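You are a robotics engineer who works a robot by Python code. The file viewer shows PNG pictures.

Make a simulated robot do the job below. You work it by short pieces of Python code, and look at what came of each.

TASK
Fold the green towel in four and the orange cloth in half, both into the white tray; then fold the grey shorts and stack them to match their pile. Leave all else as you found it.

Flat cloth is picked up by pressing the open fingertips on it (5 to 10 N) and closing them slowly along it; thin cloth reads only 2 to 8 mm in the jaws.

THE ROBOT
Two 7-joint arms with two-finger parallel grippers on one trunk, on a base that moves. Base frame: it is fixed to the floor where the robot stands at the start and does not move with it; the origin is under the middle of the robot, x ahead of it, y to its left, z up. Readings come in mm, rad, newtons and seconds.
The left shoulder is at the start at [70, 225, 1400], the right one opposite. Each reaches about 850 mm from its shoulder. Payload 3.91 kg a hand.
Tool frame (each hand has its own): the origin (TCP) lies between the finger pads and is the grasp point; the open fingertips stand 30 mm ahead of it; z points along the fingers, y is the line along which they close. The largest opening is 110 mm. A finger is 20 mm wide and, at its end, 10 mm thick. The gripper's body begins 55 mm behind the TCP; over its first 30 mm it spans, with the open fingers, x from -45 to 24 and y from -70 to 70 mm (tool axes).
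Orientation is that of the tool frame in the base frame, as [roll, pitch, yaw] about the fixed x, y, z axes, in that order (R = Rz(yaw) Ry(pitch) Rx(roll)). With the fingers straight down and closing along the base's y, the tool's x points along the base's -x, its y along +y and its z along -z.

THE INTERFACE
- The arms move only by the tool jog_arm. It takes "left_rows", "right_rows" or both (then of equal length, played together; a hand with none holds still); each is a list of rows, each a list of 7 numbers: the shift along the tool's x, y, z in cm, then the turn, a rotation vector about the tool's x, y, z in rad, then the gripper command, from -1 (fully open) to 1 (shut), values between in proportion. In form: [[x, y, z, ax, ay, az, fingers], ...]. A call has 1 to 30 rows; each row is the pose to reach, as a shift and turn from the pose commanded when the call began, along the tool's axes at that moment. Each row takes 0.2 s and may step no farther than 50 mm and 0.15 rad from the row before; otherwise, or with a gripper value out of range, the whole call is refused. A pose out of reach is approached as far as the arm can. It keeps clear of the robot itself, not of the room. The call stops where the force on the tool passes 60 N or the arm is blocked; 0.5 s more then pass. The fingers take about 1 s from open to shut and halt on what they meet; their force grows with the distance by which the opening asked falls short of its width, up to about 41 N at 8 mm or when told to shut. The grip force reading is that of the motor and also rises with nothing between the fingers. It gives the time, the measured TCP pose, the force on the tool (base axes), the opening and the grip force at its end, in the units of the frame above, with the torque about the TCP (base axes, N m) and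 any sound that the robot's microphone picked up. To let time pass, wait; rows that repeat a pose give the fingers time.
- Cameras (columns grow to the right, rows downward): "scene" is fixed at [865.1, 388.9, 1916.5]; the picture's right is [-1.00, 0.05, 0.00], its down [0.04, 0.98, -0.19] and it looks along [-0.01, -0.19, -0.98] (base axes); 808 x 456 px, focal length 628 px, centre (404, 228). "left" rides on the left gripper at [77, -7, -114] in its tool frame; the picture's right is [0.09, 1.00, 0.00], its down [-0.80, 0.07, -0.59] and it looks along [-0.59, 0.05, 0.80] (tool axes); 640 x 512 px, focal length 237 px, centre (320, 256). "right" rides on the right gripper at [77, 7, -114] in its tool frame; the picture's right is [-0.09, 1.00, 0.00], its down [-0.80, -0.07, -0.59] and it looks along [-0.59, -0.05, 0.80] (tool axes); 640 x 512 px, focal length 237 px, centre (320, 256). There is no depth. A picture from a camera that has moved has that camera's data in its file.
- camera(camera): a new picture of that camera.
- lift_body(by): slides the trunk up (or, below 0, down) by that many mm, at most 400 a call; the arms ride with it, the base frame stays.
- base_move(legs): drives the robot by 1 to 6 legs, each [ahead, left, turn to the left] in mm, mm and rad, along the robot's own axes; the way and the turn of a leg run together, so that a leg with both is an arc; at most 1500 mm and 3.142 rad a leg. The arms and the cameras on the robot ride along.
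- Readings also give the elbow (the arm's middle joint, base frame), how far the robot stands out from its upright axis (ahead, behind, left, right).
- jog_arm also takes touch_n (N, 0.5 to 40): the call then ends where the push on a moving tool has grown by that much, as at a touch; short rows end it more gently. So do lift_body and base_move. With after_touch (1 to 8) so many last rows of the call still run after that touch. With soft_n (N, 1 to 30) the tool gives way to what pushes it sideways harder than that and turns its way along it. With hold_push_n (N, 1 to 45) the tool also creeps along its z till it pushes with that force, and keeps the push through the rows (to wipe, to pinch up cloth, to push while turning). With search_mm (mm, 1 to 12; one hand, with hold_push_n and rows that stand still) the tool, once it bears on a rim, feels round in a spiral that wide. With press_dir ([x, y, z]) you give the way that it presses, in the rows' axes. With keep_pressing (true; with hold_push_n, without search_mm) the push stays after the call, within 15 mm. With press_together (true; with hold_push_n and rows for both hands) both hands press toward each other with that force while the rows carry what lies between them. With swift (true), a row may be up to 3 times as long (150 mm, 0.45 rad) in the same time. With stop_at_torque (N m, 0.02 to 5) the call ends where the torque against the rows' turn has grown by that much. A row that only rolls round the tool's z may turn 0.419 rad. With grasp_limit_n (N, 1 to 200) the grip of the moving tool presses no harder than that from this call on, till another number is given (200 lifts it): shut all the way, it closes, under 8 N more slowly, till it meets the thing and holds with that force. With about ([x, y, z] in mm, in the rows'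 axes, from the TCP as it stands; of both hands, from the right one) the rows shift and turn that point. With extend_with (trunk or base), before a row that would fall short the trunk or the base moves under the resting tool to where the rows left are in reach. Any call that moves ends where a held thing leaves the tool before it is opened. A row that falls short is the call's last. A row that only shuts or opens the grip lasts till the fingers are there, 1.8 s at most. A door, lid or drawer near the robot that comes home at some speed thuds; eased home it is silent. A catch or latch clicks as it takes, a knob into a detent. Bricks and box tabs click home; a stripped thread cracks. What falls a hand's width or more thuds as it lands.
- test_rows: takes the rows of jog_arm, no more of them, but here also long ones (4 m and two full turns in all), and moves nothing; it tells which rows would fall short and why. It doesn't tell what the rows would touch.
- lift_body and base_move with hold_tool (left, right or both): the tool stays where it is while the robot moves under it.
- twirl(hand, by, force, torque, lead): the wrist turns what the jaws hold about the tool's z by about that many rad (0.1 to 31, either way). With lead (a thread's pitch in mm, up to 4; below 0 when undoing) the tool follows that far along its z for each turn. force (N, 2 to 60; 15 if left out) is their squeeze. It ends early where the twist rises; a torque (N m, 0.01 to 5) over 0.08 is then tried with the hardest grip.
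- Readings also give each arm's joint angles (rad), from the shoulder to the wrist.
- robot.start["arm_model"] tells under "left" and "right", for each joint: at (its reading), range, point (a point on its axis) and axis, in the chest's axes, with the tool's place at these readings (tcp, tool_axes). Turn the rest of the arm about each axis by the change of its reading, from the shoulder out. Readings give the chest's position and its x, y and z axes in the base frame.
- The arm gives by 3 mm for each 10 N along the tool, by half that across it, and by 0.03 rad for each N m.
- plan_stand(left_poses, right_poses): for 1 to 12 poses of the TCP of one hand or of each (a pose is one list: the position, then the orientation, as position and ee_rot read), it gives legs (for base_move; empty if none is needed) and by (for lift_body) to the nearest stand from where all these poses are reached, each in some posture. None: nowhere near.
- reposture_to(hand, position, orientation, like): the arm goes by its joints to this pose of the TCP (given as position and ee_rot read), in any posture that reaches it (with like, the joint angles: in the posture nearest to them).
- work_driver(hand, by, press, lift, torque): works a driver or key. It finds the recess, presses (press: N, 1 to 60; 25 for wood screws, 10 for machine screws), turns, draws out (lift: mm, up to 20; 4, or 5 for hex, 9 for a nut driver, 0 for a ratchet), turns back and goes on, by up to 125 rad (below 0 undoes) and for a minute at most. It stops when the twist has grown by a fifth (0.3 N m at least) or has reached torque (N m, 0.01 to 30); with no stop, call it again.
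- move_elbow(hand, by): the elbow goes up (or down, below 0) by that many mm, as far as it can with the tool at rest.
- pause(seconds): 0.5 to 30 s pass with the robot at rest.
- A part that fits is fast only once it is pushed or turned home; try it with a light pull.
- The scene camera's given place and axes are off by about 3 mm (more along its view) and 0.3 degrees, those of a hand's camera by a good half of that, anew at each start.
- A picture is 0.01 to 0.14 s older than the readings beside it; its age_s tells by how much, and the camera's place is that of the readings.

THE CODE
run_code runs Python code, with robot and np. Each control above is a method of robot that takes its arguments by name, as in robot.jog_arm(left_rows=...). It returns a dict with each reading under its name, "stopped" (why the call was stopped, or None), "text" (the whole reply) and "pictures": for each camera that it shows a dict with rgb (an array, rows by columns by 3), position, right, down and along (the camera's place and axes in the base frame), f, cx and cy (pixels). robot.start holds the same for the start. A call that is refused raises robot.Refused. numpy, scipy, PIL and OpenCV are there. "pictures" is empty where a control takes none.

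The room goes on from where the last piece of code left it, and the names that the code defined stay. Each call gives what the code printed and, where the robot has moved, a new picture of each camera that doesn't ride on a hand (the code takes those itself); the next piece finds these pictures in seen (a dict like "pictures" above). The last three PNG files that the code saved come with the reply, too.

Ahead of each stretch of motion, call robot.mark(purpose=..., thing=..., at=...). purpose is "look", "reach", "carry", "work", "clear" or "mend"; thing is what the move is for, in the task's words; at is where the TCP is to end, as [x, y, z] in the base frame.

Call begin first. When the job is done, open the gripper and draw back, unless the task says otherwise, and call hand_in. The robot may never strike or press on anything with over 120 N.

Request:
begin()

```text
The code runs in /workdir/runs/start0.
time: 0.0
left_position: [278.9, 344.5, 935.0]
left_ee_rot: [-3.14, -0.002, 3.14]
left_force: [0.0, 0.0, 0.0]
left_moment: [0.0, 0.0, 0.0]
left_width: 110.0
left_gripper_force: 0.0
left_joint angles: [-0.433, 0.035, 0.159, 2.056, 1.007, -1.686, -1.136]
left_elbow: [-38.0, 239.0, 1120.0]
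right_position: [372.1, 50.8, 1042.2]
right_ee_rot: [3.142, -0.002, 3.142]
right_force: [0.0, 0.0, 0.0]
right_moment: [0.0, 0.0, 0.0]
right_width: 110.0
right_gripper_force: 0.1
right_joint angles: [0.131, -0.099, -0.75, 1.819, 0.042, -1.983, 0.717]
right_elbow: [123.0, -181.0, 1108.0]
trunk travel left (down, up): [-895.0, 45.0]
robot x, y, heading: [-1.6, -0.6, -0.004]
stands out: [420.0, 260.0, 420.0, 280.0]
chest position: [2.9, 1.6, 1400.0]
chest axes: [[1.0, 0.0, -0.002], [0.0, 1.0, -0.0012], [0.002, 0.0012, 1.0]]
at 0 s; pictures: scene
```

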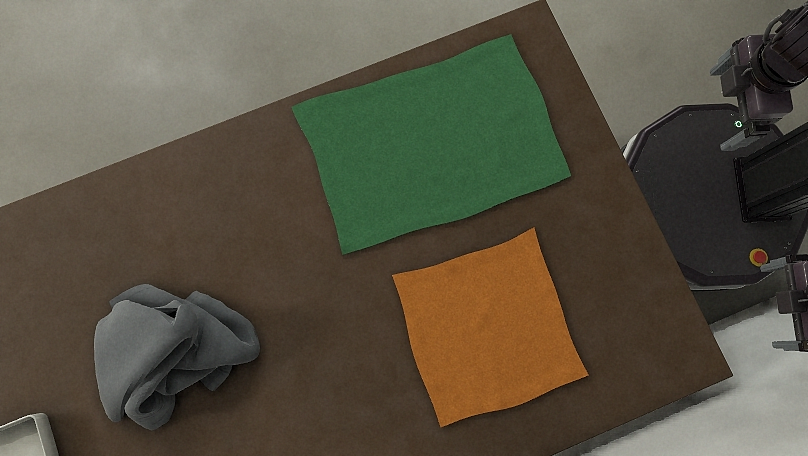

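```python
from PIL import Image
import os, json
print(robot.start.keys())
print(robot.start.get('arm_model'))
def save(p,name,scale=1):
    im=Image.fromarray(p['rgb'])
    if scale!=1: im=im.resize((int(im.width*scale),int(im.height*scale)),Image.LANCZOS)
    im.save(name)
P={}
for c in ['scene','left','right']:
    r=robot.camera(camera=c)
    p=r['pictures'][c]; P[c]=p
    print(c,{k:v for k,v in p.items() if k!='rgb'})
    save(p,c+'.png',2 if c=='scene' else 1.5)
```

```text
dict_keys(['stopped', 'text', 'time', 'left_position', 'left_ee_rot', 'left_force', 'left_moment', 'left_width', 'left_gripper_force', 'left_joint angles', 'left_elbow', 'right_position', 'right_ee_rot', 'right_force', 'right_moment', 'right_width', 'right_gripper_force', 'right_joint angles', 'right_elbow', 'trunk travel left (down, up)', 'robot x, y, heading', 'stands out', 'chest position', 'chest axes', 'pictures', 'arm_model'])
{'left': {'at': [-0.43267, 0.03456, 0.15882, 2.05635, 1.00688, -1.68616, -1.13621], 'range': [[-1.15192, 2.96706], [-0.40143, 2.56563], [-2.56563, 2.56563], [0.03491, 2.51327], [-1.46608, 1.46608], [-2.00713, 2.00713], [-3.00197, 3.00197]], 'point': [[67.1, 153.4, 0.5], [67.1, 223.4, 0.6], [29.6, 226.6, -81.1], [-40.1, 237.2, -280.0], [243.2, 274.5, -281.7], [274.7, 342.0, -272.9], [274.8, 342.1, -327.9]], 'axis': [[0.0, -1.0, -0.0012], [0.9087, 0.0005, -0.4175], [0.4173, -0.0357, 0.9081], [0.1294, -0.9867, -0.0982], [-0.0507, -0.1055, 0.9931], [0.9061, -0.423, 0.0014], [-0.0021, -0.0012, 1.0]], 'slides': [False, False, False, False, False, False, False], 'tcp': [275.1, 342.3, -462.9], 'tool_axes': [[-1.0, 0.0022, -0.0021], [0.0022, 1.0, 0.0012], [0.0021, 0.0012, -1.0]]}, 'right': {'at': [0.13107, -0.10001, -0.75067, 1.81863, 0.04206, -1.98217, 0.71768], 'range': [[-1.15192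, 2.96706], [-0.40143, 2.56563], [-2.56563, 2.56563], [0.03491, 2.51327], [-1.46608, 1.46608], [-2.00713, 2.00713], [-3.00197, 3.00197]], 'point': [[67.1, -156.6, 0.1], [67.1, -226.6, 0.1], [79.0, -217.6, -88.7], [121.1, -182.8, -292.5], [315.6, 2.9, -196.2], [367.4, 48.1, -166.0], [367.5, 48.1, -221.0]], 'axis': [[0.0, -1.0, -0.0012], [-0.9912, 0.0002, -0.1327], [0.132, 0.1009, -0.9861], [0.6858, -0.7276, 0.0173], [0.3036, 0.2643, -0.9154], [0.6574, -0.7535, 0.0004], [0.0024, 0.0016, -1.0]], 'slides': [False, False, False, False, False, False, False], 'tcp': [367.8, 48.4, -356.0], 'tool_axes': [[-1.0, 0.0004, -0.0024], [0.0004, 1.0, 0.0016], [0.0024, 0.0016, -1.0]]}}
scene {'position': array([ 865.1,  388.9, 1916.5]), 'right': array([-0.999 ,  0.0454,  0.    ]), 'down': array([ 0.0445,  0.9807, -0.1904]), 'along': array([-0.0086, -0.1902, -0.9817]), 'f': 628.0, 'cx': 404.0, 'cy': 228.0, 'age_s': 0.029}
left {'position': array([ 201.9,  338.4, 1050.3]), 'right': array([-8.510e-02,  9.964e-01, -7.000e-04]), 'down': array([0.8023, 0.069 , 0.5929]), 'along': array([ 0.5908,  0.0499, -0.8053]), 'f': 237.1, 'cx': 320.0, 'cy': 256.0, 'age_s': 0.046}
right {'position': array([ 295.6,   58.4, 1156.8]), 'right': array([ 8.92e-02,  9.96e-01, -5.00e-04]), 'down': array([ 0.8019, -0.0715,  0.5931]), 'along': array([ 0.5907, -0.0533, -0.805 ]), 'f': 237.1, 'cx': 320.0, 'cy': 256.0, 'age_s': 0.023}
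at 0 s; pictures: scene.png, left.png, right.png
```

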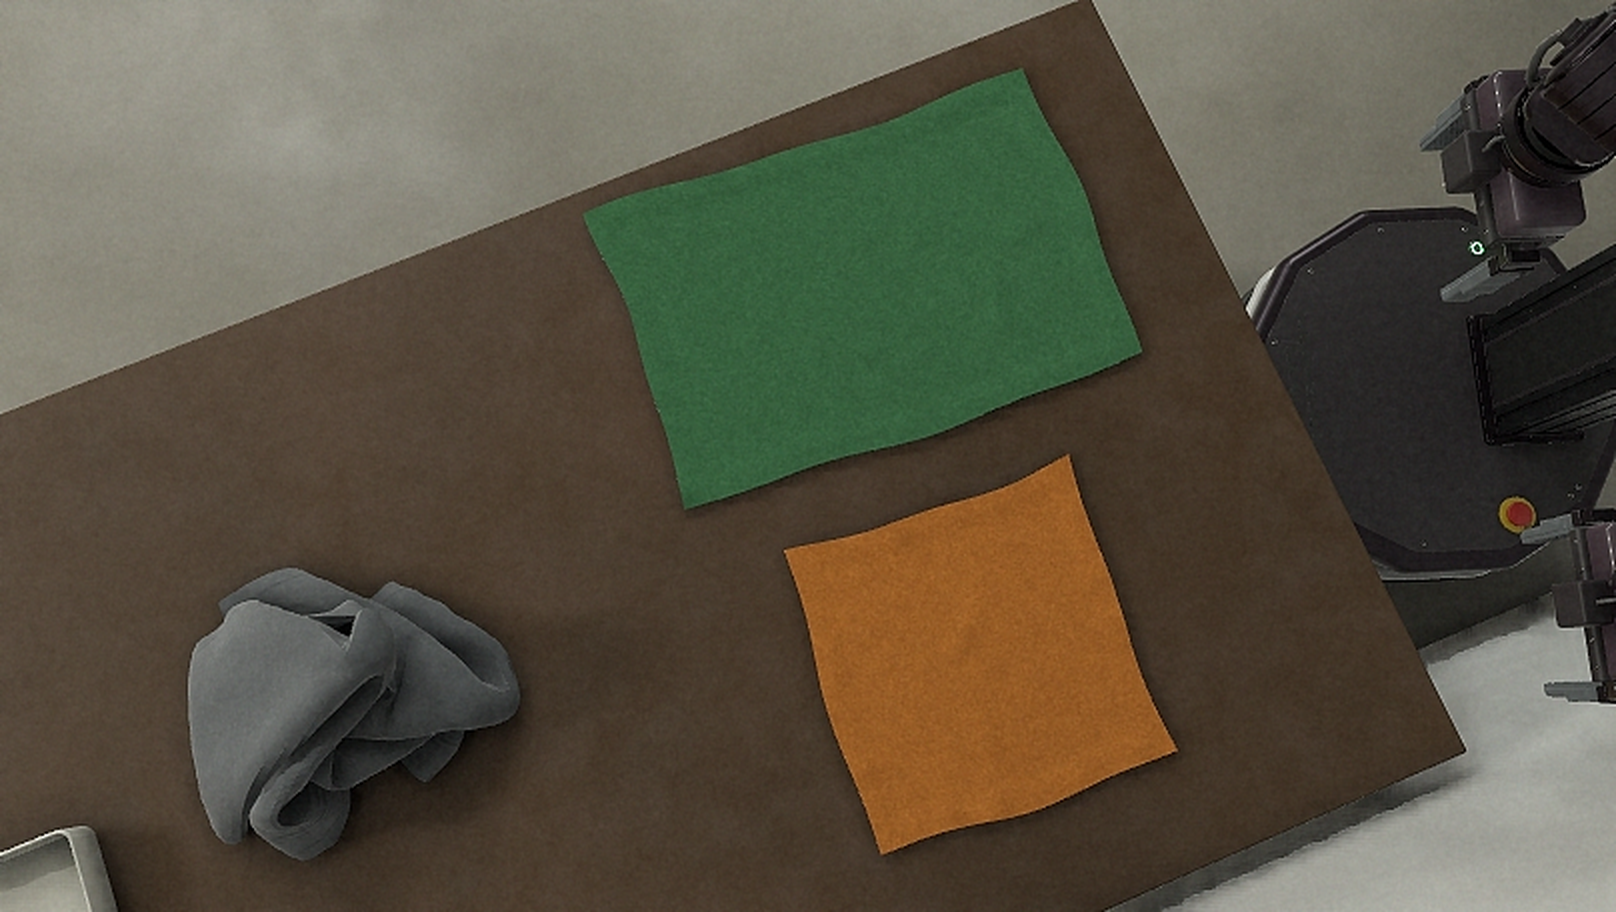

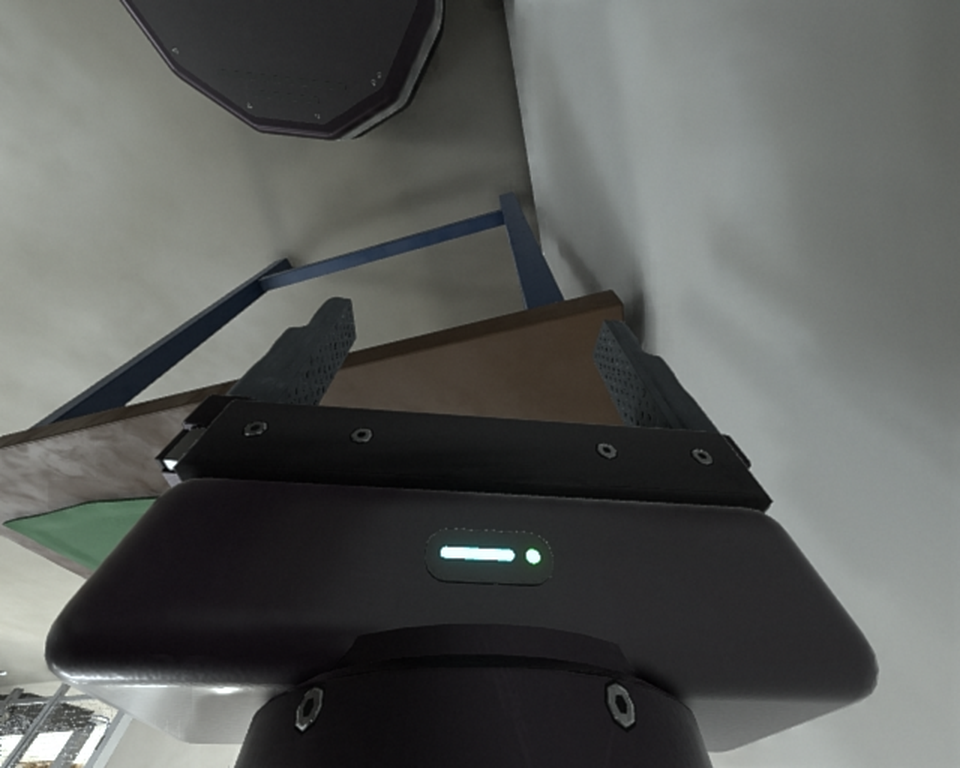

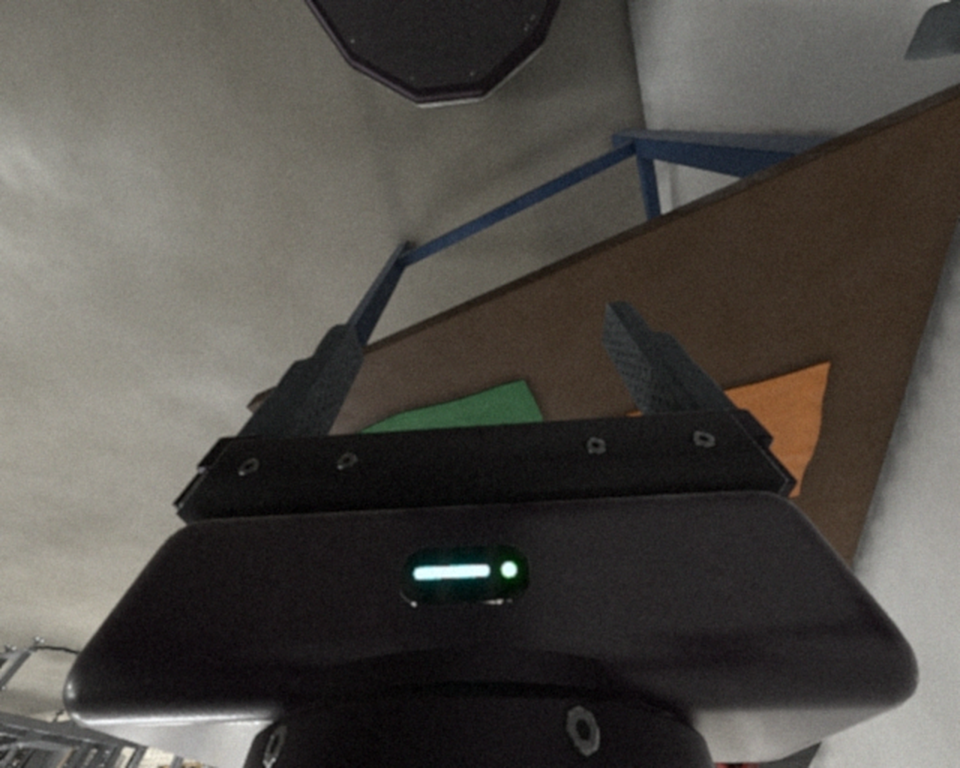

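```python
def ray(p,u,v):
    d=np.array(p['along'])+np.array(p['right'])*(u-p['cx'])/p['f']+np.array(p['down'])*(v-p['cy'])/p['f']
    return np.array(p['position'],float), d/np.linalg.norm(d)
def onz(p,u,v,z):
    o,d=ray(p,u,v); return o+d*(z-o[2])/d[2]
def tri(*obs):
    A=np.zeros((3,3));b=np.zeros(3)
    rs=[ray(*o) for o in obs]
    for o,d in rs:
        M=np.eye(3)-np.outer(d,d);A+=M;b+=M@o
    x=np.linalg.solve(A,b)
    return x,[round(float(np.linalg.norm((np.eye(3)-np.outer(d,d))@(x-o))),1) for o,d in rs]
def proj(p,X):
    d=np.array(X,float)-p['position']; z=d@p['along']
    return np.array([p['cx']+p['f']*(d@p['right'])/z, p['cy']+p['f']*(d@p['down'])/z])
np.set_printoptions(precision=1,suppress=True,linewidth=160)
S=P['scene'];L=P['left'];R_=P['right']
print(tri((S,571,176),(R_,525/1.5,381/1.5)))
print(tri((S,588.5,375.5),(R_,829/1.5,364/1.5)))
print(tri((S,733,375.5),(L,622/1.5,305/1.5)))
print(tri((S,512,34.5),(L,4/1.5,523/1.5)))
```

```text
(array([547.9,  91. , 812.5]), [1.6, 1.6])
(array([554.1, 443.8, 811.7]), [3.8, 3.8])
(array([300.9, 455.5, 803. ]), [3.0, 3.0])
(array([ 632.1, -192.7,  808.4]), [0.1, 0.1])
at 0 s; pictures: none, as the robot has not moved
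```

```python
ZT=808
pts={'tabA':(546,0),'tabB':(733,375.5),'tabfront':(0,207),'tabback':(553,455),
'g1':(512,34.5),'g2':(571,176),'g3':(342.5,254.5),'g4':(292,106.5),
'o1':(535,227.5),'o2':(588.5,375.5),'o3':(441,427),'o4':(392,274.5),'tray':(45,414),'tray2':(0,425),'tray3':(58,455),'shorts':(175,355)}
W={k:onz(S,*v,ZT) for k,v in pts.items()}
for k,v in W.items(): print(k,v)
d=W['tabfront']-W['tabA'];print(np.degrees(np.arctan2(d[1],d[0])))
d=W['tabback']-W['tabB'];print(np.degrees(np.arctan2(d[1],d[0])))
d=W['tabB']-W['tabA'];print(np.degrees(np.arctan2(d[1],d[0])),np.linalg.norm(d))
for a,b in [('g1','g2'),('g2','g3'),('g3','g4'),('g4','g1'),('o1','o2'),('o2','o3'),('o3','o4'),('o4','o1')]:
    d=W[b]-W[a];print(a,b,round(np.linalg.norm(d),1),round(np.degrees(np.arctan2(d[1],d[0])),1))
im=Image.fromarray(S['rgb']).crop((0,260,300,456)).resize((1500,980),Image.LANCZOS);im.save('c.png')
```

```text
tabA [ 560.6 -262.2  808. ]
tabB [301.9 457.9 808. ]
tabfront [1584.   102.3  808. ]
tabback [622.9 573.6 808. ]
g1 [ 632. -193.  808.]
g2 [546.1  91.3 808. ]
g3 [967.1 217.2 808. ]
g4 [1053.9  -66.3  808. ]
o1 [620.  183.9 808. ]
o2 [550.1 446.7 808. ]
o3 [808.3 520.  808. ]
o4 [880.4 257.  808. ]
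tray [1479.8  468.2  808. ]
tray2 [1554.9  482.8  808. ]
tray3 [1453.8  535.9  808. ]
shorts [1261.3  379.7  808. ]
19.600254433219234
19.818380916780793
109.76523335842798 765.1737212938912
g1 g2 297.0 106.8
g2 g3 439.4 16.7
g3 g4 296.6 -73.0
g4 g1 440.6 -163.3
o1 o2 271.9 104.9
o2 o3 268.4 15.9
o3 o4 272.7 -74.7
o4 o1 270.5 -164.3
at 0 s; pictures: c.png
```

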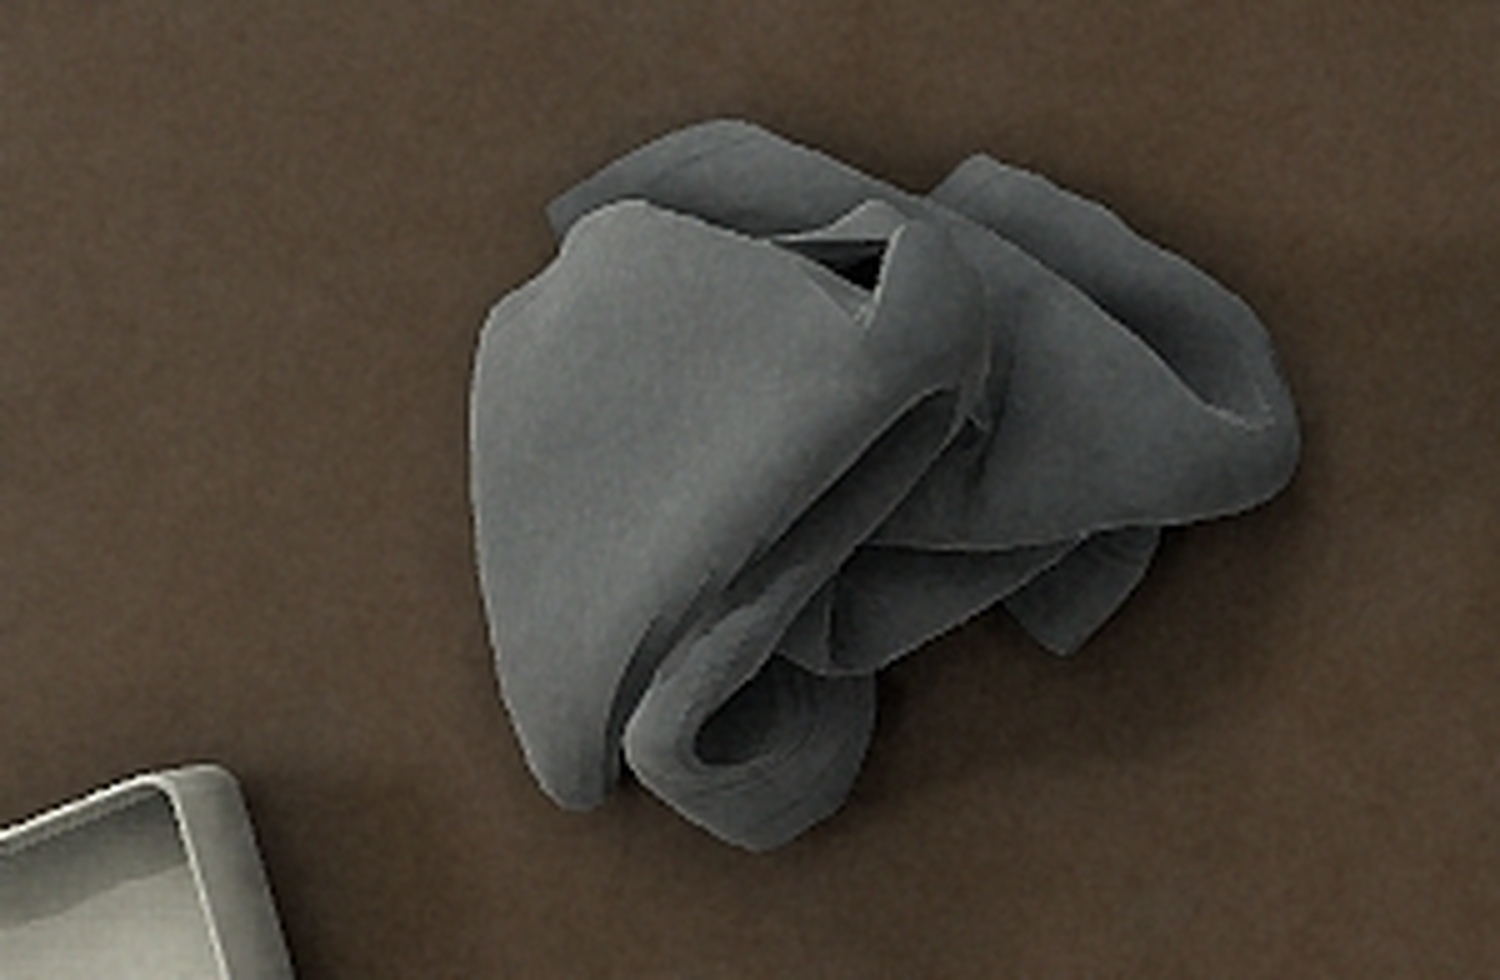

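```python
from scipy.spatial.transform import Rotation as Rot, Slerp
from scipy.interpolate import PchipInterpolator, CubicSpline
import cv2
TH=np.radians(19.7); O=np.array([560.6,-262.2,0.])
RT=Rot.from_euler('z',TH).as_matrix()
def B(u,v,z): return O+RT@np.array([u,v,z],float)     # table -> base frame
def T(p): return RT.T@(np.array(p,float)-O)           # base -> table frame
for k,v in W.items(): print(k,T(v))
print('front foot',T(onz(L,285/1.5,262/1.5,0)),T(onz(R_,408/1.5,245/1.5,0)))
print('back foot',T(onz(L,506/1.5,195/1.5,0)),T(onz(R_,615/1.5,138/1.5,0)))
print('wall',T(onz(L,503/1.5,10/1.5,0)),T(onz(R_,628/1.5,10/1.5,0)))
for z in (250,300,350): print('column foot',z,onz(S,735,160,z),onz(S,744,221,z),'base front',onz(S,632,175,z))
st=robot.start
def leg(a,b):
    # a,b = (x,y,heading) in base frame -> arc leg
    dth=(b[2]-a[2]+np.pi)%(2*np.pi)-np.pi
    c,s=np.cos(a[2]),np.sin(a[2]); d=np.array([[c,s],[-s,c]])@(np.array(b[:2])-np.array(a[:2]))
    if abs(dth)<1e-4: return [float(d[0]),float(d[1]),0.0]
    V=np.array([[np.sin(dth),-(1-np.cos(dth))],[1-np.cos(dth),np.sin(dth)]])/dth
    w=np.linalg.solve(V,d); return [float(w[0]),float(w[1]),float(dth)]
def stand(u,v,deg): 
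    p=B(u,v,0); return (p[0],p[1],TH+np.radians(deg))
def simlegs(a,legs,n=10):
    x=np.array(a,float);out=[]
    for l in legs:
        for i in range(n*10):
            h=x[2]+l[2]/(n*20); c,s=np.cos(h),np.sin(h)
            x=x+np.array([c*l[0]-s*l[1],s*l[0]+c*l[1],l[2]])/(n*10)
            if i%10==9: out.append(x.copy())
    return out
a=st['robot x, y, heading']; m=stand(-330,-230,30); e=stand(317,-330,88)
legs=[leg(a,m),leg(m,e)];print(legs)
for x in simlegs(a,legs):
    t=T([x[0],x[1],0]); c,s=np.cos(x[2]),np.sin(x[2])
    lh=T([x[0]+c*300-s*420,x[1]+s*300+c*420,0])
    print(t[:2],round(np.degrees(x[2]-TH)),'dist table',round(np.hypot(min(t[0],0),min(t[1],0))),'left hand',lh[:2])
```

```text
tabA [  0.1   0.  808. ]
tabB [ -0.8 765.2 808. ]
tabfront [1086.4   -1.9  808. ]
tabback [340.4 765.9 808. ]
g1 [ 90.5  41.1 808. ]
g2 [105.5 337.7 808. ]
g3 [544.4 314.3 808. ]
g4 [530.5  18.1 808. ]
o1 [206.3 400.  808. ]
o2 [229.1 670.9 808. ]
o3 [496.9 652.9 808. ]
o4 [476.2 381.  808. ]
tray [1111.6  377.8  808. ]
tray2 [1187.2  366.2  808. ]
tray3 [1109.9  450.3  808. ]
shorts [876.1 368.2 808. ]
front foot [37.4 49.1  0. ] [45.5 55.2  0. ]
back foot [ 31.6 712.3   0. ] [ 41.3 704.1   0. ]
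wall [-303.7  779.3    0. ] [-186.5  782.6   -0. ]
column foot 250 [-71.2 -83.5 250. ] [-70.5  88.5 250. ] base front [217.8 -53.7 250. ]
column foot 300 [-43.1 -69.4 300. ] [-42.4  97.6 300. ] base front [237.3 -40.5 300. ]
column foot 350 [-15.  -55.2 350. ] [-14.4 106.6 350. ] base front [256.7 -27.2 350. ]
[[53.933707455331884, -694.7617464348448, 0.8714286382411816], [258.4056366296649, -632.7643574087992, 1.0122909661567112]]
[-456.8  367.9] -15 dist table 457 left hand [-58.7 696.4]
[-466.5  298.9] -10 dist table 466 left hand [-98.5 660.8]
[-470.1  229.4] -5 dist table 470 left hand [-135.   621.9]
[-467.7  159.7] 0 dist table 468 left hand [-168.  580.]
[-459.3   90.6] 5 dist table 459 left hand [-197.3  535.3]
[-444.8   22.5] 10 dist table 445 left hand [-222.5  488.3]
[-424.5  -44.2] 15 dist table 427 left hand [-243.6  439.2]
[-398.4 -108.8] 20 dist table 413 left hand [-260.3  388.5]
[-366.9 -170.9] 25 dist table 405 left hand [-272.5  336.6]
[-330. -230.] 30 dist table 402 left hand [-280.2  283.7]
[-274.  -269.1] 36 dist table 384 left hand [-276.3  247.1]
[-214.3 -302.3] 42 dist table 371 left hand [-268.8  211. ]
[-151.5 -329.3] 47 dist table 362 left hand [-257.6  175.8]
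[ -86.3 -349.8] 53 dist table 360 left hand [-242.9  142. ]
[ -19.4 -363.7] 59 dist table 364 left hand [-224.9  109.8]
[  48.5 -370.7] 65 dist table 371 left hand [-203.8   79.6]
[ 116.9 -370.8] 71 dist table 371 left hand [-179.7   51.7]
[ 184.8 -364. ] 76 dist table 364 left hand [-152.8   26.4]
[ 251.8 -350.3] 82 dist table 350 left hand [-123.6    3.9]
[ 317. -330.] 88 dist table 330 left hand [-92.3 -15.5]
at 0 s; pictures: none, as the robot has not moved
```

```python
from scipy.optimize import least_squares
AM=robot.start['arm_model']
def fk(h,q,full=False):
    m=AM[h];R=np.eye(3);t=np.zeros(3);pts=[]
    for i in range(7):
        a=np.array(m['axis'][i]);p=np.array(m['point'][i]);pts.append(R@p+t)
        Ri=Rot.from_rotvec(a/np.linalg.norm(a)*(q[i]-m['at'][i])).as_matrix()
        t=t+R@(p-Ri@p);R=R@Ri
    P_=R@np.array(m['tcp'])+t; Rt=R@np.array(m['tool_axes']).T
    return (P_,Rt,pts) if full else (P_,Rt)
def ik(h,p,R,q0,w=0.02):
    lo,hi=np.array(AM[h]['range']).T
    q0=np.clip(q0,lo+0.031,hi-0.031)
    def f(q):
        P_,Rt=fk(h,q); return np.r_[(P_-p)/10,Rot.from_matrix(R@Rt.T).as_rotvec()*30,w*(q-q0)*10]
    s=least_squares(f,q0,bounds=(lo+0.03,hi-0.03))
    e=f(s.x); return s.x,np.linalg.norm(e[:3])*10,np.linalg.norm(e[3:6])/30
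RD=np.array([[-1,0,0],[0,1,0],[0,0,-1.]])
def ori(yaw,tilt=0,roll=0):
    # table-frame orientation. yaw: deg from +u of the hand's forward (tool -x); tilt>0: fingers point forward; roll>0: fingers point left
    return Rot.from_euler('z',yaw,degrees=True).as_matrix()@Rot.from_euler('y',-tilt,degrees=True).as_matrix()@Rot.from_euler('x',roll,degrees=True).as_matrix()@RD
def check(h,poses,su,sv,sdeg,zc,q0=None,verbose=True):
    Rz=Rot.from_euler('z',sdeg,degrees=True).as_matrix()
    q=np.array(AM[h]['at'] if q0 is None else q0);out=[]
    for p,R in poses:
        pc=Rz.T@(np.array(p,float)-np.array([su,sv,zc])); q,ep,er=ik(h,pc,Rz.T@R,q)
        el=Rz@fk(h,q,True)[2][3]+np.array([su,sv,zc])
        out.append((ep,er))
        if verbose: print(h,np.array(p,float),'err %.1f %.3f'%(ep,er),np.array2string(q,precision=2),'elbow',el)
    return out
for sv,zc in [(-250,1300),(-220,1300),(-280,1250)]:
    print(sv,zc)
    for h,u in (('left',125),('right',510)):
        check(h,[((u,200,950),ori(87)),((u,320,838),ori(87,-10)),((u,180,960),ori(87,20)),((u,20,835),ori(87,55)),((u,-30,900),ori(87,55))],317,sv,88,zc)
```

```text
-250 1300
left [125. 200. 950.] err 6.2 0.023 [ 0.05  0.   -0.05  1.94  0.01 -1.98  0.02] elbow [  97.5 -138.2 1002.2]
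left [125. 320. 838.] err 0.0 0.000 [ 0.53 -0.01 -0.02  1.02  0.   -1.73  0.  ] elbow [ 106.1   -6.1 1052.1]
left [125. 180. 960.] err 0.0 0.000 [-0.21  0.03 -0.06  2.22  0.02 -1.66  0.04] elbow [  85.9 -217.2 1003. ]
left [125.  20. 835.] err 0.0 0.000 [-1.09  0.09 -0.12  2.13  0.14 -0.07  0.  ] elbow [  62.2 -429.7 1144.1]
left [125. -30. 900.] err 0.0 0.000 [-1.12  0.76 -0.6   2.33  0.87 -0.11  0.2 ] elbow [-108.3 -364.5 1187.5]
right [510. 200. 950.] err 5.4 0.019 [ 0.11 -0.01 -0.13  1.88 -0.   -1.98  0.14] elbow [ 541.  -137.4 1004.2]
right [510. 320. 838.] err 0.0 0.000 [ 0.6  -0.06 -0.06  0.92 -0.01 -1.69  0.11] elbow [ 531.7   -4.9 1064.2]
right [510. 180. 960.] err 0.0 0.000 [-0.13  0.11 -0.19  2.17  0.01 -1.68  0.23] elbow [ 574.2 -211.3 1001.4]
right [510.  20. 835.] err 0.0 0.000 [-0.98  0.26 -0.35  2.1   0.44 -0.14  0.06] elbow [ 609.5 -423.7 1120.8]
right [510. -30. 900.] err 0.0 0.000 [-1.12  0.57 -0.56  2.33  0.78 -0.12  0.09] elbow [ 690.3 -421.3 1171.9]
-220 1300
left [125. 200. 950.] err 7.1 0.027 [-0.05  0.01 -0.05  2.05  0.01 -1.98  0.03] elbow [  95.2 -138.9 1000. ]
left [125. 320. 838.] err 0.0 0.000 [ 0.41 -0.01 -0.02  1.19  0.   -1.78  0.01] elbow [ 104.9   -7.  1033.7]
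left [125. 180. 960.] err 0.0 0.000 [-0.32  0.05 -0.07  2.31  0.01 -1.64  0.06] elbow [  80.2 -219.1 1009.6]
left [125.  20. 835.] err 0.0 0.000 [-1.12  0.34 -0.3   2.13  0.41 -0.02  0.13] elbow [  -7.3 -389.7 1159.4]
left [125. -30. 900.] err 0.0 0.000 [-1.12  0.82 -0.73  2.32  1.   -0.03  0.23] elbow [-121.7 -323.3 1194.5]
right [510. 200. 950.] err 7.0 0.026 [ 0.01 -0.   -0.13  1.99 -0.   -1.98  0.15] elbow [ 543.6 -137.9 1000.2]
right [510. 320. 838.] err 0.0 0.000 [ 0.47 -0.06 -0.07  1.1  -0.01 -1.75  0.12] elbow [ 532.3   -6.6 1042.3]
right [510. 180. 960.] err 0.0 0.000 [-0.23  0.14 -0.2   2.26  0.   -1.67  0.26] elbow [ 582.5 -211.4 1005.9]
right [510.  20. 835.] err 0.0 0.000 [-1.06  0.28 -0.36  2.12  0.46 -0.06  0.07] elbow [ 613.2 -407.5 1141.9]
right [510. -30. 900.] err 0.0 0.000 [-1.12  0.68 -0.69  2.32  0.93 -0.05  0.13] elbow [ 717.6 -376.9 1180.9]
-280 1250
left [125. 200. 950.] err 26.3 0.095 [ 0.16 -0.01 -0.04  1.91  0.   -1.98  0.02] elbow [ 100.7 -136.6  957.9]
left [125. 320. 838.] err 0.0 0.000 [ 0.65 -0.01 -0.01  0.97 -0.   -1.8   0.  ] elbow [ 107.1   -7.2 1024.5]
left [125. 180. 960.] err 0.0 0.000 [-0.02  0.01 -0.05  2.2   0.   -1.83  0.03] elbow [  93.5 -191.2  950.2]
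left [125.  20. 835.] err 0.0 0.000 [-1.09  0.08 -0.11  2.28  0.12 -0.24 -0.02] elbow [  65.8 -459.3 1092.9]
left [125. -30. 900.] err 1.0 0.002 [-0.62  1.07 -1.14  2.48  1.29 -0.32  0.2 ] elbow [-162.2 -282.1 1117.2]
right [510. 200. 950.] err 25.0 0.088 [ 0.22 -0.03 -0.12  1.84 -0.   -1.98  0.14] elbow [ 538.6 -134.6  962.1]
right [510. 320. 838.] err 0.0 0.000 [ 0.72 -0.07 -0.05  0.86 -0.   -1.76  0.11] elbow [ 530.9   -6.8 1039.4]
right [510. 180. 960.] err 0.0 0.000 [ 0.04  0.06 -0.17  2.14 -0.01 -1.83  0.21] elbow [ 561.5 -188.1  951.5]
right [510.  20. 835.] err 0.0 0.000 [-0.96  0.25 -0.34  2.26  0.43 -0.29 -0.01] elbow [ 604.7 -452.1 1067.1]
right [510. -30. 900.] err 0.4 0.001 [-0.86  0.8  -0.83  2.48  1.09 -0.31  0.04] elbow [ 745.6 -385.1 1096.6]
at 0 s; pictures: none, as the robot has not moved
```

```python
state=dict(robot.start)
def upd(r,show=True):
    global state
    for k,v in r.items():
        if k not in('pictures',): state[k]=v
    if show:
        x=state['robot x, y, heading']; t=T([x[0],x[1],0])
        print('t=%.1f stopped=%s base uv=%s %.1f chest z=%.0f'%(state['time'],r.get('stopped'),t[:2],np.degrees(x[2]-TH),state['chest position'][2]))
        for h in('left','right'):
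            p,R=pose(h)
            print('  ',h,p,'fingers',np.array2string(R[:,2],precision=2),'fwd',np.array2string(-R[:,0],precision=2),'w',state[h+'_width'],'gf',state[h+'_gripper_force'],'F',RT.T@np.array(state[h+'_force']),'q',np.array2string(np.array(state[h+'_joint angles']),precision=2))
    return r
def pose(h):
    return T(state[h+'_position']), RT.T@Rot.from_euler('xyz',state[h+'_ee_rot']).as_matrix()
a=state['robot x, y, heading']; m=stand(-330,-240,30); e=stand(317,-260,87)
legs=[leg(a,m),leg(m,e)]
print(min(np.linalg.norm(T([x[0],x[1],0])[:2]-[40,50]) for x in simlegs(a,legs)))
robot.mark(purpose='reach',thing='green towel',at=[float(x) for x in B(317,178,838)])
r=upd(robot.base_move(legs=legs)); print(r['text'])
def shots(cams=('left','right'),scale=1.5):
    for c in cams:
        P[c]=robot.camera(camera=c)['pictures'][c]; save(P[c],c+'.png',2 if c=='scene' else scale)
shots()
```

```text
381.3346094709069
t=7.7 stopped=None base uv=[ 332.4 -247.4] 88.1 chest z=1400
   left [ -8.   42.9 935.3] fingers [ 0. -0. -1.] fwd [ 0.03  1.   -0.  ] w 110.0 gf 0.1 F [ 0.6 -1.2  0.9] q [-0.43  0.04  0.16  2.06  1.01 -1.69 -1.13]
   right [ 288.6  127.2 1042.1] fingers [ 0. -0. -1.] fwd [ 0.03  1.   -0.  ] w 110.0 gf 0.1 F [-0.8 -1.3  0.6] q [ 0.13 -0.1  -0.75  1.82  0.04 -1.98  0.72]
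time: 7.7
left_position: [538.6, -224.5, 935.3]
left_ee_rot: [-3.14, -0.004, -1.26]
left_force: [1.0, -0.9, 0.9]
left_moment: [0.01, 0.26, -0.07]
left_width: 110.0
left_gripper_force: 0.1
left_joint angles: [-0.433, 0.037, 0.157, 2.056, 1.007, -1.689, -1.134]
left_elbow: [736.0, -494.0, 1120.0]
right_position: [789.4, -45.2, 1042.1]
right_ee_rot: [-3.14, -0.003, -1.258]
right_force: [-0.3, -1.5, 0.6]
right_moment: [0.18, -0.23, -0.03]
right_width: 110.0
right_gripper_force: 0.1
right_joint angles: [0.133, -0.101, -0.75, 1.817, 0.042, -1.983, 0.717]
right_elbow: [1086.0, -211.0, 1108.0]
trunk travel left (down, up): [-895.0, 45.0]
robot x, y, heading: [957.0, -383.1, 1.882]
stands out: [430.0, 260.0, 420.0, 280.0]
chest position: [949.9, -381.5, 1400.0]
chest axes: [[-0.3079, 0.9514, -0.0024], [-0.9514, -0.3079, -0.0007], [-0.0014, 0.002, 1.0]]
cut short: leg 1, 2
at 8 s; pictures: scene, left.png, right.png
```

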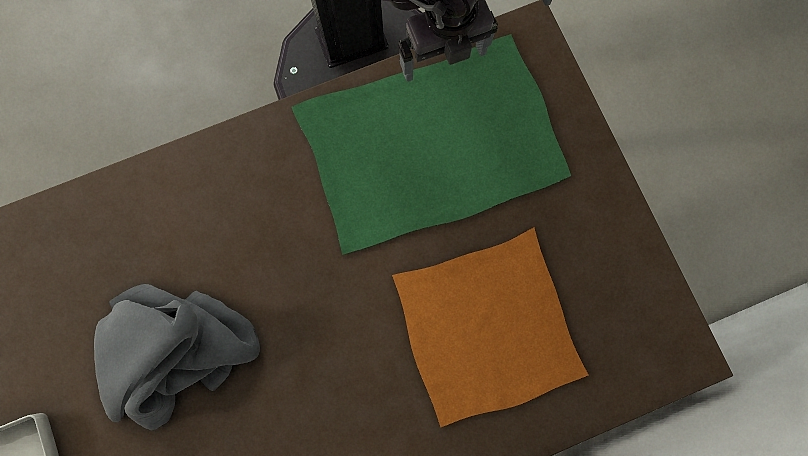

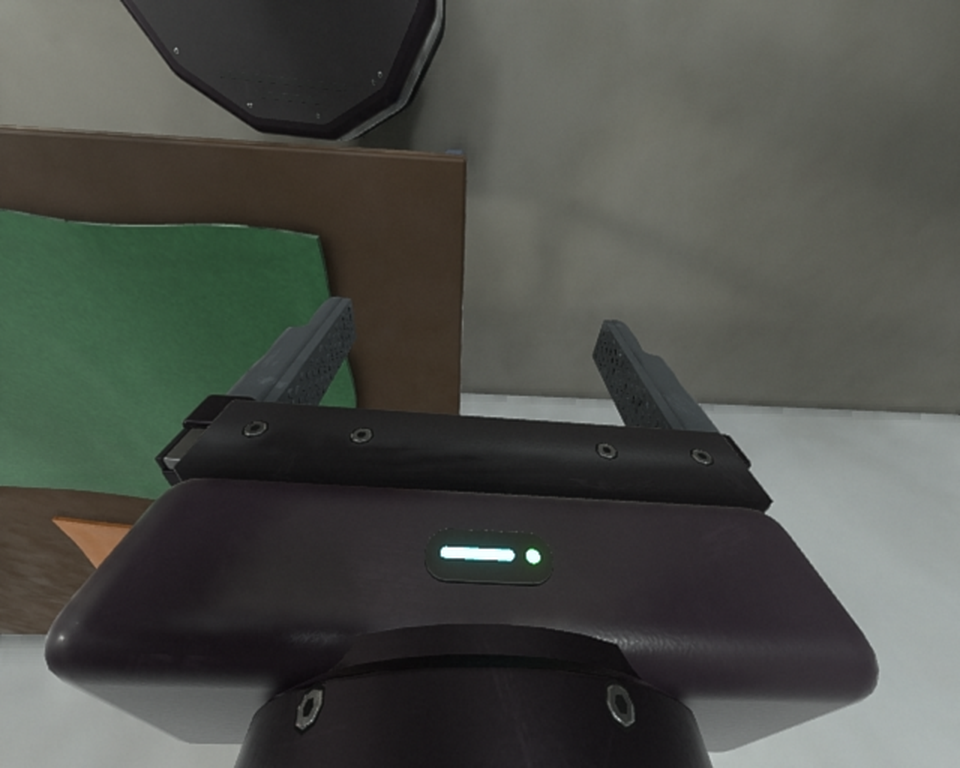

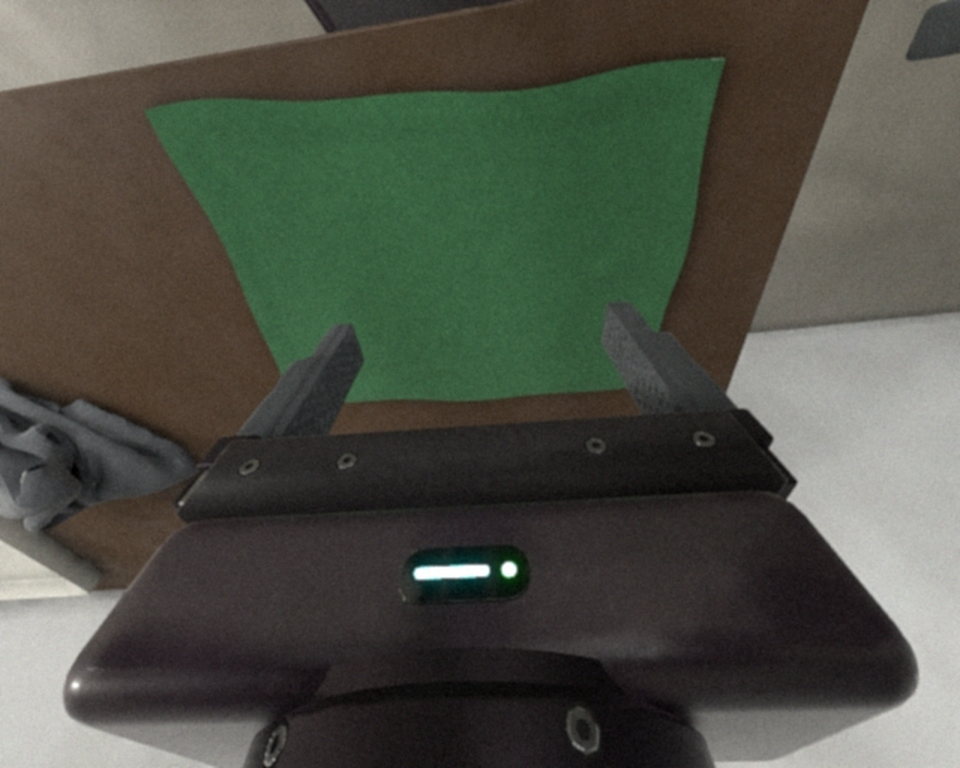

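```python
L1,R1=P['left'],P['right']
def otz(p,u,v,z=None): return T(onz(p,u,v,ZT if z is None else z))
def trit(*o):
    x,e=tri(*o); return T(x),e
print('g1 L/R',trit((L1,319/1.5,235.5/1.5),(R1,724/1.5,57.5/1.5)))
print('g1 L/R/S',trit((L1,319/1.5,235.5/1.5),(R1,724/1.5,57.5/1.5),(S,512,34.5),(L,4/1.5,523/1.5)))
print('g4',trit((R1,145/1.5,110/1.5),(S,292,106.5)))
print('o1',trit((L1,52/1.5,518/1.5),(S,535,227.5)))
print('tab corner',trit((L1,465/1.5,158/1.5),(S,546,0)))
def top(p,u0,u1,v0,v1,z=None,s=2.0,grid=50):
    z=ZT if z is None else z
    w=int((u1-u0)*s);h=int((v1-v0)*s)
    uu,vv=np.meshgrid(u0+(np.arange(w)+.5)/s,v1-(np.arange(h)+.5)/s)
    X=np.stack([uu,vv,np.full_like(uu,z)],-1)@RT.T+O-p['position']
    d=X@p['along']; d=np.where(d>1,d,1e-3)
    mx=(p['cx']+p['f']*(X@p['right'])/d-.5).astype('f4');my=(p['cy']+p['f']*(X@p['down'])/d-.5).astype('f4')
    im=cv2.remap(p['rgb'],np.clip(mx,-10,5000),np.clip(my,-10,5000),cv2.INTER_CUBIC)
    if grid:
        im=im.copy()
        for u in range(int(np.ceil(u0/grid))*grid,int(u1),grid):
            for v in range(int(np.ceil(v0/grid))*grid,int(v1),grid):
                cv2.drawMarker(im,(int((u-u0)*s),int((v1-v)*s)),(255,255,0),cv2.MARKER_CROSS,5,1)
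            cv2.putText(im,str(u),(int((u-u0)*s)-12,h-4),0,0.4,(255,255,0),1)
        for v in range(int(np.ceil(v0/grid))*grid,int(v1),grid): cv2.putText(im,str(v),(2,int((v1-v)*s)+4),0,0.4,(255,255,0),1)
    return im
def gmask(im):
    im=im.astype(int); return (im[...,1]>im[...,0]*1.3)&(im[...,1]>45)
for nm,p in(('scene',S),('right',R1),('left',L1)):
    m=gmask(top(p,0,600,-20,400,z=810,grid=0))
    o=[]
    for u in(130,168,250,317,400,468,510):
        c=np.where(m[:,int(u*2)])[0]
        if len(c): o.append((u,400-c.max()/2,400-c.min()/2))
    print(nm,o)
Image.fromarray(np.vstack([top(S,0,600,-20,400,z=810,s=1.5),top(R1,0,600,-20,400,z=810,s=1.5)])).save('t.png')
Image.fromarray(R1['rgb']).crop((0,230,160,420)).resize((960,1140),Image.LANCZOS).save('c.png')
```

```text
g1 L/R (array([ 98.7,  33.3, 804.7]), [1.4, 1.4])
g1 L/R/S (array([ 94.7,  35.1, 805. ]), [5.2, 3.2, 7.1, 1.7])
g4 (array([531.9,  16.2, 812.6]), [3.9, 3.9])
o1 (array([287.4, 332.8, 883. ]), [95.9, 95.9])
tab corner (array([ -0.5, -10.8, 795. ]), [7.2, 7.2])
scene [(130, np.float64(39.5), np.float64(338.5)), (168, np.float64(40.0), np.float64(339.5)), (250, np.float64(42.0), np.float64(336.0)), (317, np.float64(35.5), np.float64(337.0)), (400, np.float64(30.5), np.float64(325.0)), (468, np.float64(21.0), np.float64(322.0)), (510, np.float64(19.5), np.float64(319.0))]
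right [(130, np.float64(33.0), np.float64(234.5)), (168, np.float64(32.5), np.float64(330.5)), (250, np.float64(36.0), np.float64(327.5)), (317, np.float64(28.5), np.float64(328.0)), (400, np.float64(24.0), np.float64(316.5)), (468, np.float64(14.5), np.float64(312.5)), (510, np.float64(12.0), np.float64(245.0))]
left [(130, np.float64(28.5), np.float64(97.5)), (168, np.float64(28.5), np.float64(131.0)), (250, np.float64(31.5), np.float64(195.5)), (317, np.float64(63.0), np.float64(302.5)), (400, np.float64(179.5), np.float64(305.5)), (468, np.float64(274.0), np.float64(301.5))]
at 8 s; pictures: t.png, c.png
```

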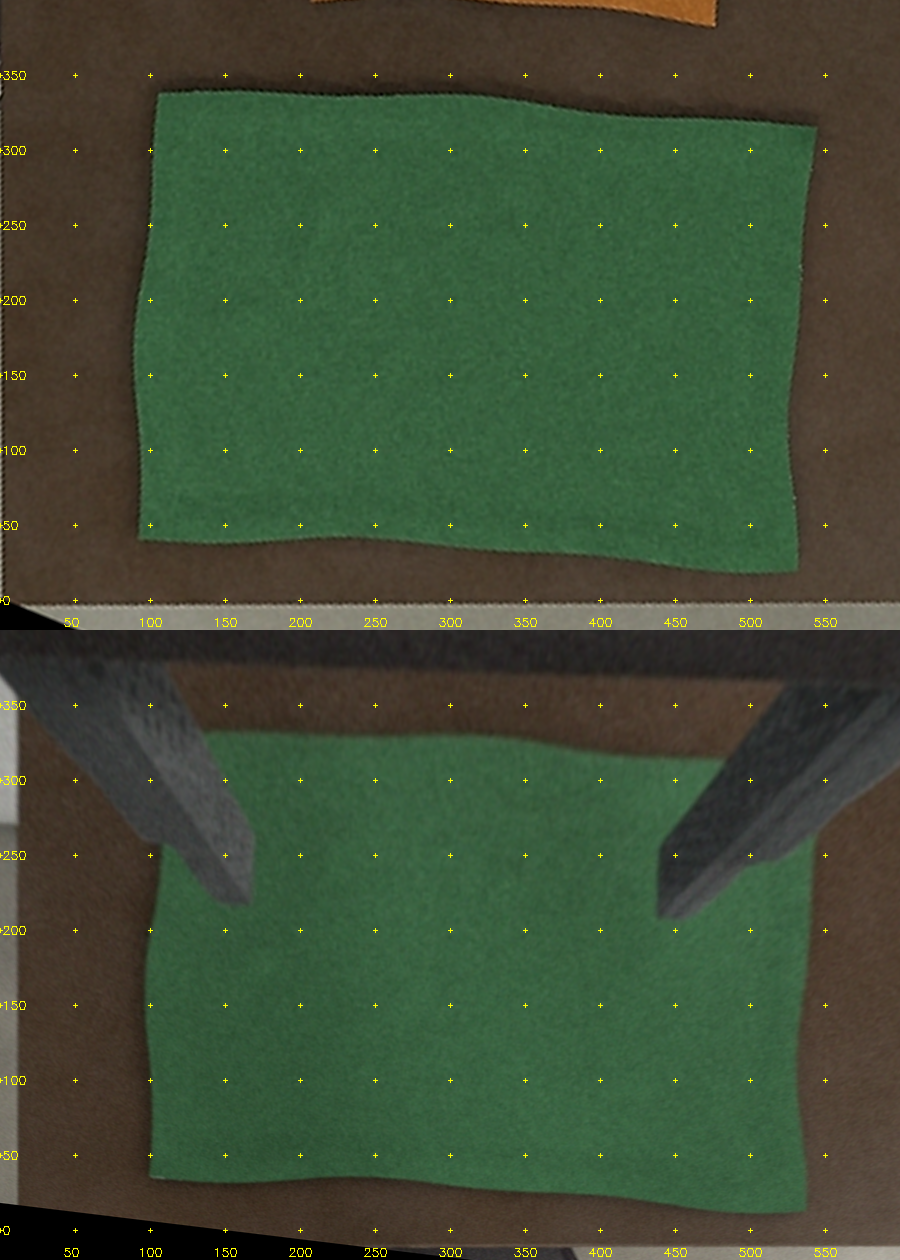

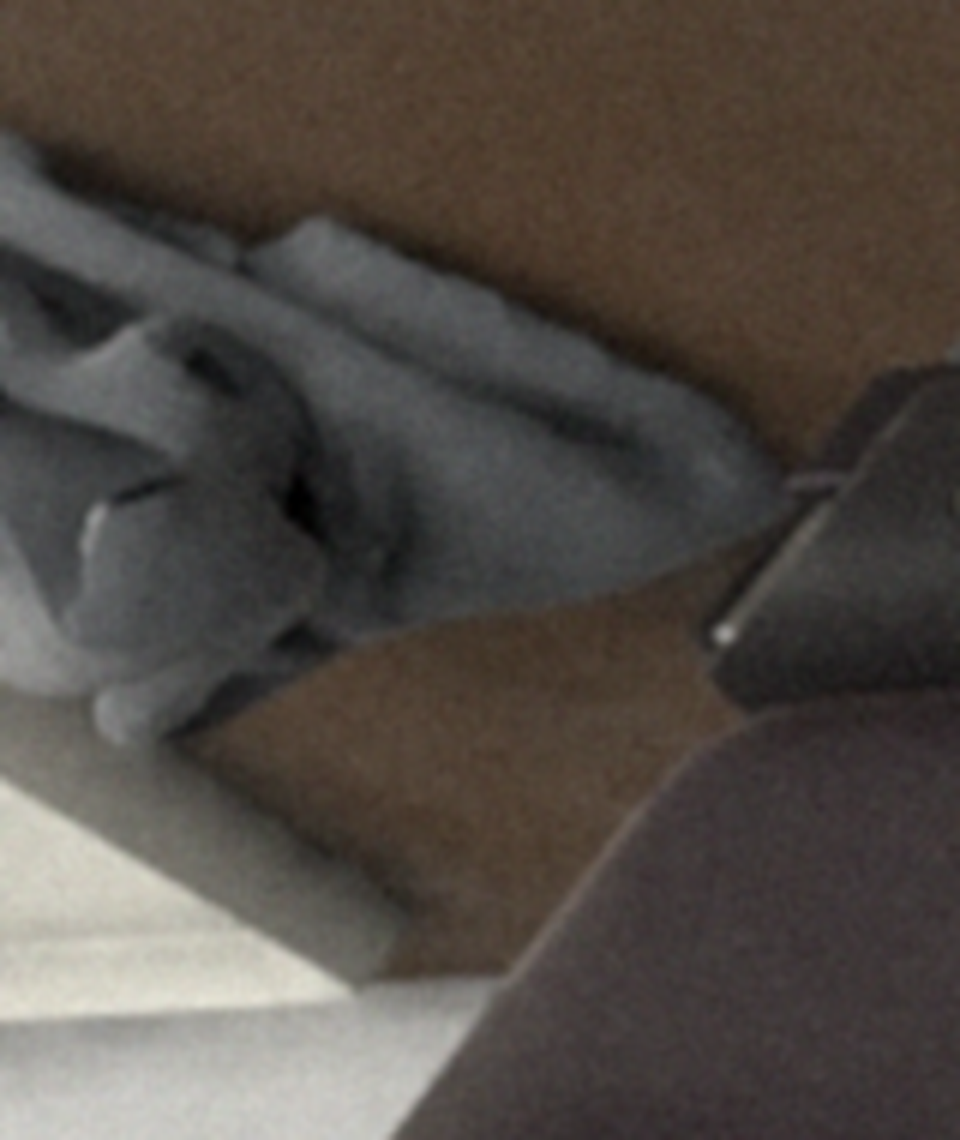

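```python
for z in(803,806):
    print(z)
    for nm,s_,p,px in [('g2',(571,176),R_,(525,381)),('o2',(588.5,375.5),R_,(829,364)),('g1',(512,34.5),L,(4,523)),('g1',(512,34.5),L1,(319,235.5)),('g1',(512,34.5),R1,(724,57.5)),('g4',(292,106.5),R1,(145,110)),('o4',(392,274.5),L1,(52,518))]:
        print(nm,otz(p,px[0]/1.5,px[1]/1.5,z)-otz(S,*s_,z))
for nm,p in(('scene',S),('right',R1),('left',L1)):
    m=gmask(top(p,0,600,-20,400,z=805,grid=0))
    print(nm,[(u,float(400-np.where(m[:,u*2])[0].max()/2),float(400-np.where(m[:,u*2])[0].min()/2)) for u in(175,250,325,400,470) if m[:,u*2].any()])
print('tray far rim',[otz(R1,360/6,230+992/6,z) for z in(860,880,900)],'foot',otz(R1,410/6,230+920/6,803))
print('tray near rim corner',[otz(S,34,414,z) for z in(860,880,900)],'foot',otz(S,50,419,803))
```

```text
803
g2 [10.4 -3.2 -0. ]
o2 [14.1 -1.9  0. ]
g1 [  7.2 -11.8   0. ]
g1 [11.1 -6.6  0. ]
g1 [ 8.6 -4.5  0. ]
g4 [11.1 -4.2  0. ]
o4 [12.2 -5.   0. ]
806
g2 [ 7.1 -3.2  0. ]
o2 [10.1 -3.9  0. ]
g1 [ 3.2 -5.   0. ]
g1 [ 8.7 -8.6  0. ]
g1 [ 9.  -5.6  0. ]
g4 [ 8.9 -5.2  0. ]
o4 [  6.2 -10.3   0. ]
scene [(175, 38.0, 338.5), (250, 40.0, 335.0), (325, 32.5, 335.0), (400, 28.0, 324.0), (470, 18.5, 320.5)]
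right [(175, 32.5, 334.5), (250, 35.5, 331.5), (325, 27.5, 332.0), (400, 24.0, 320.0), (470, 14.0, 316.5)]
left [(175, 30.0, 137.5), (250, 33.5, 194.5), (325, 67.0, 311.0), (400, 172.0, 314.0), (470, 269.5, 309.5)]
tray far rim [array([1072. ,  654.5,  860. ]), array([1018.6,  613.8,  880. ]), array([965.2, 573.2, 900. ])] foot [1136.8  699.5  803. ]
tray near rim corner [array([1099.7,  377.3,  860. ]), array([1088.5,  379.8,  880. ]), array([1077.3,  382.3,  900. ])] foot [1108.8  388.4  803. ]
at 8 s; pictures: none, as the robot has not moved
```

```python
ZT=804
SOFF=RT@np.array([10,-4,0.])
def scene():
    p=dict(robot.camera(camera='scene')['pictures']['scene']); p['position']=np.array(p['position'])+SOFF; return p
def g_of(w): return float(np.clip(1-2*w/110,-1,1))
cmdw={'left':110.,'right':110.}
def curve(h,wps,N=400):
    # wps: list of (pos,R,width); None keeps the value before. Dense smooth curve from the present pose.
    p0,R0=pose(h); ps=[p0];Rs=[R0];ws=[cmdw[h]]
    for p,R,w in wps:
        ps.append(ps[-1] if p is None else np.array(p,float));Rs.append(Rs[-1] if R is None else R);ws.append(ws[-1] if w is None else w)
    rv=[np.zeros(3)]
    seg=[max(np.linalg.norm(ps[i+1]-ps[i])/50,Rot.from_matrix(Rs[i].T@Rs[i+1]).magnitude()/0.15,0.05) for i in range(len(wps))]
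    return np.array(ps),Rs,np.array(ws),np.array(seg)
def plan(paths,speed=0.9,ease=True,n=None):
    C={h:curve(h,w) for h,w in paths.items()}
    segs=[c[3] for c in C.values()]
    if len({len(s) for s in segs})==1: kn={h:np.r_[0,np.cumsum(np.max(segs,0))] for h in C}
    else: kn={h:np.r_[0,np.cumsum(C[h][3])] for h in C}
    F={}
    for h,(ps,Rs,ws,_) in C.items():
        k=kn[h]/kn[h][-1]
        F[h]=(PchipInterpolator(k,ps),Slerp(k,Rot.from_matrix(np.array(Rs))),PchipInterpolator(k,ws))
    s=np.linspace(0,1,601); cost=np.zeros(600)
    for h,(fp,fr,fw) in F.items():
        r=fr(s); cost=np.maximum(cost,np.maximum(np.linalg.norm(np.diff(fp(s),axis=0),axis=1)/50,(r[:-1].inv()*r[1:]).magnitude()/0.15))
    cost=np.maximum(cost,cost.mean()*0.5+1e-9); cum=np.r_[0,np.cumsum(cost)]
    m=n or 1
    while True:
        wt=np.ones(m)
        if ease and m>=4: wt[0]=wt[-1]=0.45; wt[1]=wt[-2]=0.85
        if n or cum[-1]/wt.sum()<=speed: break
        m+=1
    ss=np.clip(np.interp(np.cumsum(wt)/wt.sum()*cum[-1],cum,s),0,1)
    return {h:[(fp(x),fr(x).as_matrix(),float(fw(x))) for x in ss] for h,(fp,fr,fw) in F.items()}
def torows(h,seq):
    p0,R0=pose(h)
    return [[*map(float,R0.T@(np.array(p,float)-p0)/10),*map(float,Rot.from_matrix(R0.T@R).as_rotvec()),g_of(w)] for p,R,w in seq]
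def test(seqs):
    n=len(next(iter(seqs.values()))); idx=list(range(n)) if n<=30 else list(np.linspace(0,n-1,30).astype(int))
    r=robot.test_rows(**{h+'_rows':torows(h,[s[i] for i in idx]) for h,s in seqs.items()}); print(n,'rows:',r['text']); return r
def run(seqs,show=True,**kw):
    n=len(next(iter(seqs.values())))
    for i in range(0,n,30):
        r=robot.jog_arm(**{h+'_rows':torows(h,s[i:i+30]) for h,s in seqs.items()},**kw)
        for h,s in seqs.items(): cmdw[h]=s[i:i+30][-1][2]
        upd(r,show and (i+30>=n or bool(r['stopped'])))
        ex=[l for l in r['text'].split('\n') if l.split(':')[0] not in robot.start]
        if ex: print('  >>',ex)
        if r['stopped']: break
    return r
def mark(purpose,thing,p): robot.mark(purpose=purpose,thing=thing,at=[round(float(x),1) for x in B(*p)])
RL=ori(-3.5);RR=ori(176.5)
sq=plan({'left':[((165,178,885),RL,50),((175,184,845),RL,50)],'right':[((465,164,885),RR,50),((470,166,845),RR,50)]})
test(sq)
```

```text
15 rows: right hand would fall short: row 3, 4, 5, 6, 7, 8, 9, 10, 11, 12, 13, 14, 15 (row 3: the arm would meet the robot's body; short by 19.0 mm and 0.122 rad; another posture of the arm reaches the last pose; with extend_with the robot looks for a place from which the rows are in reach)
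at 8 s; pictures: scene
```

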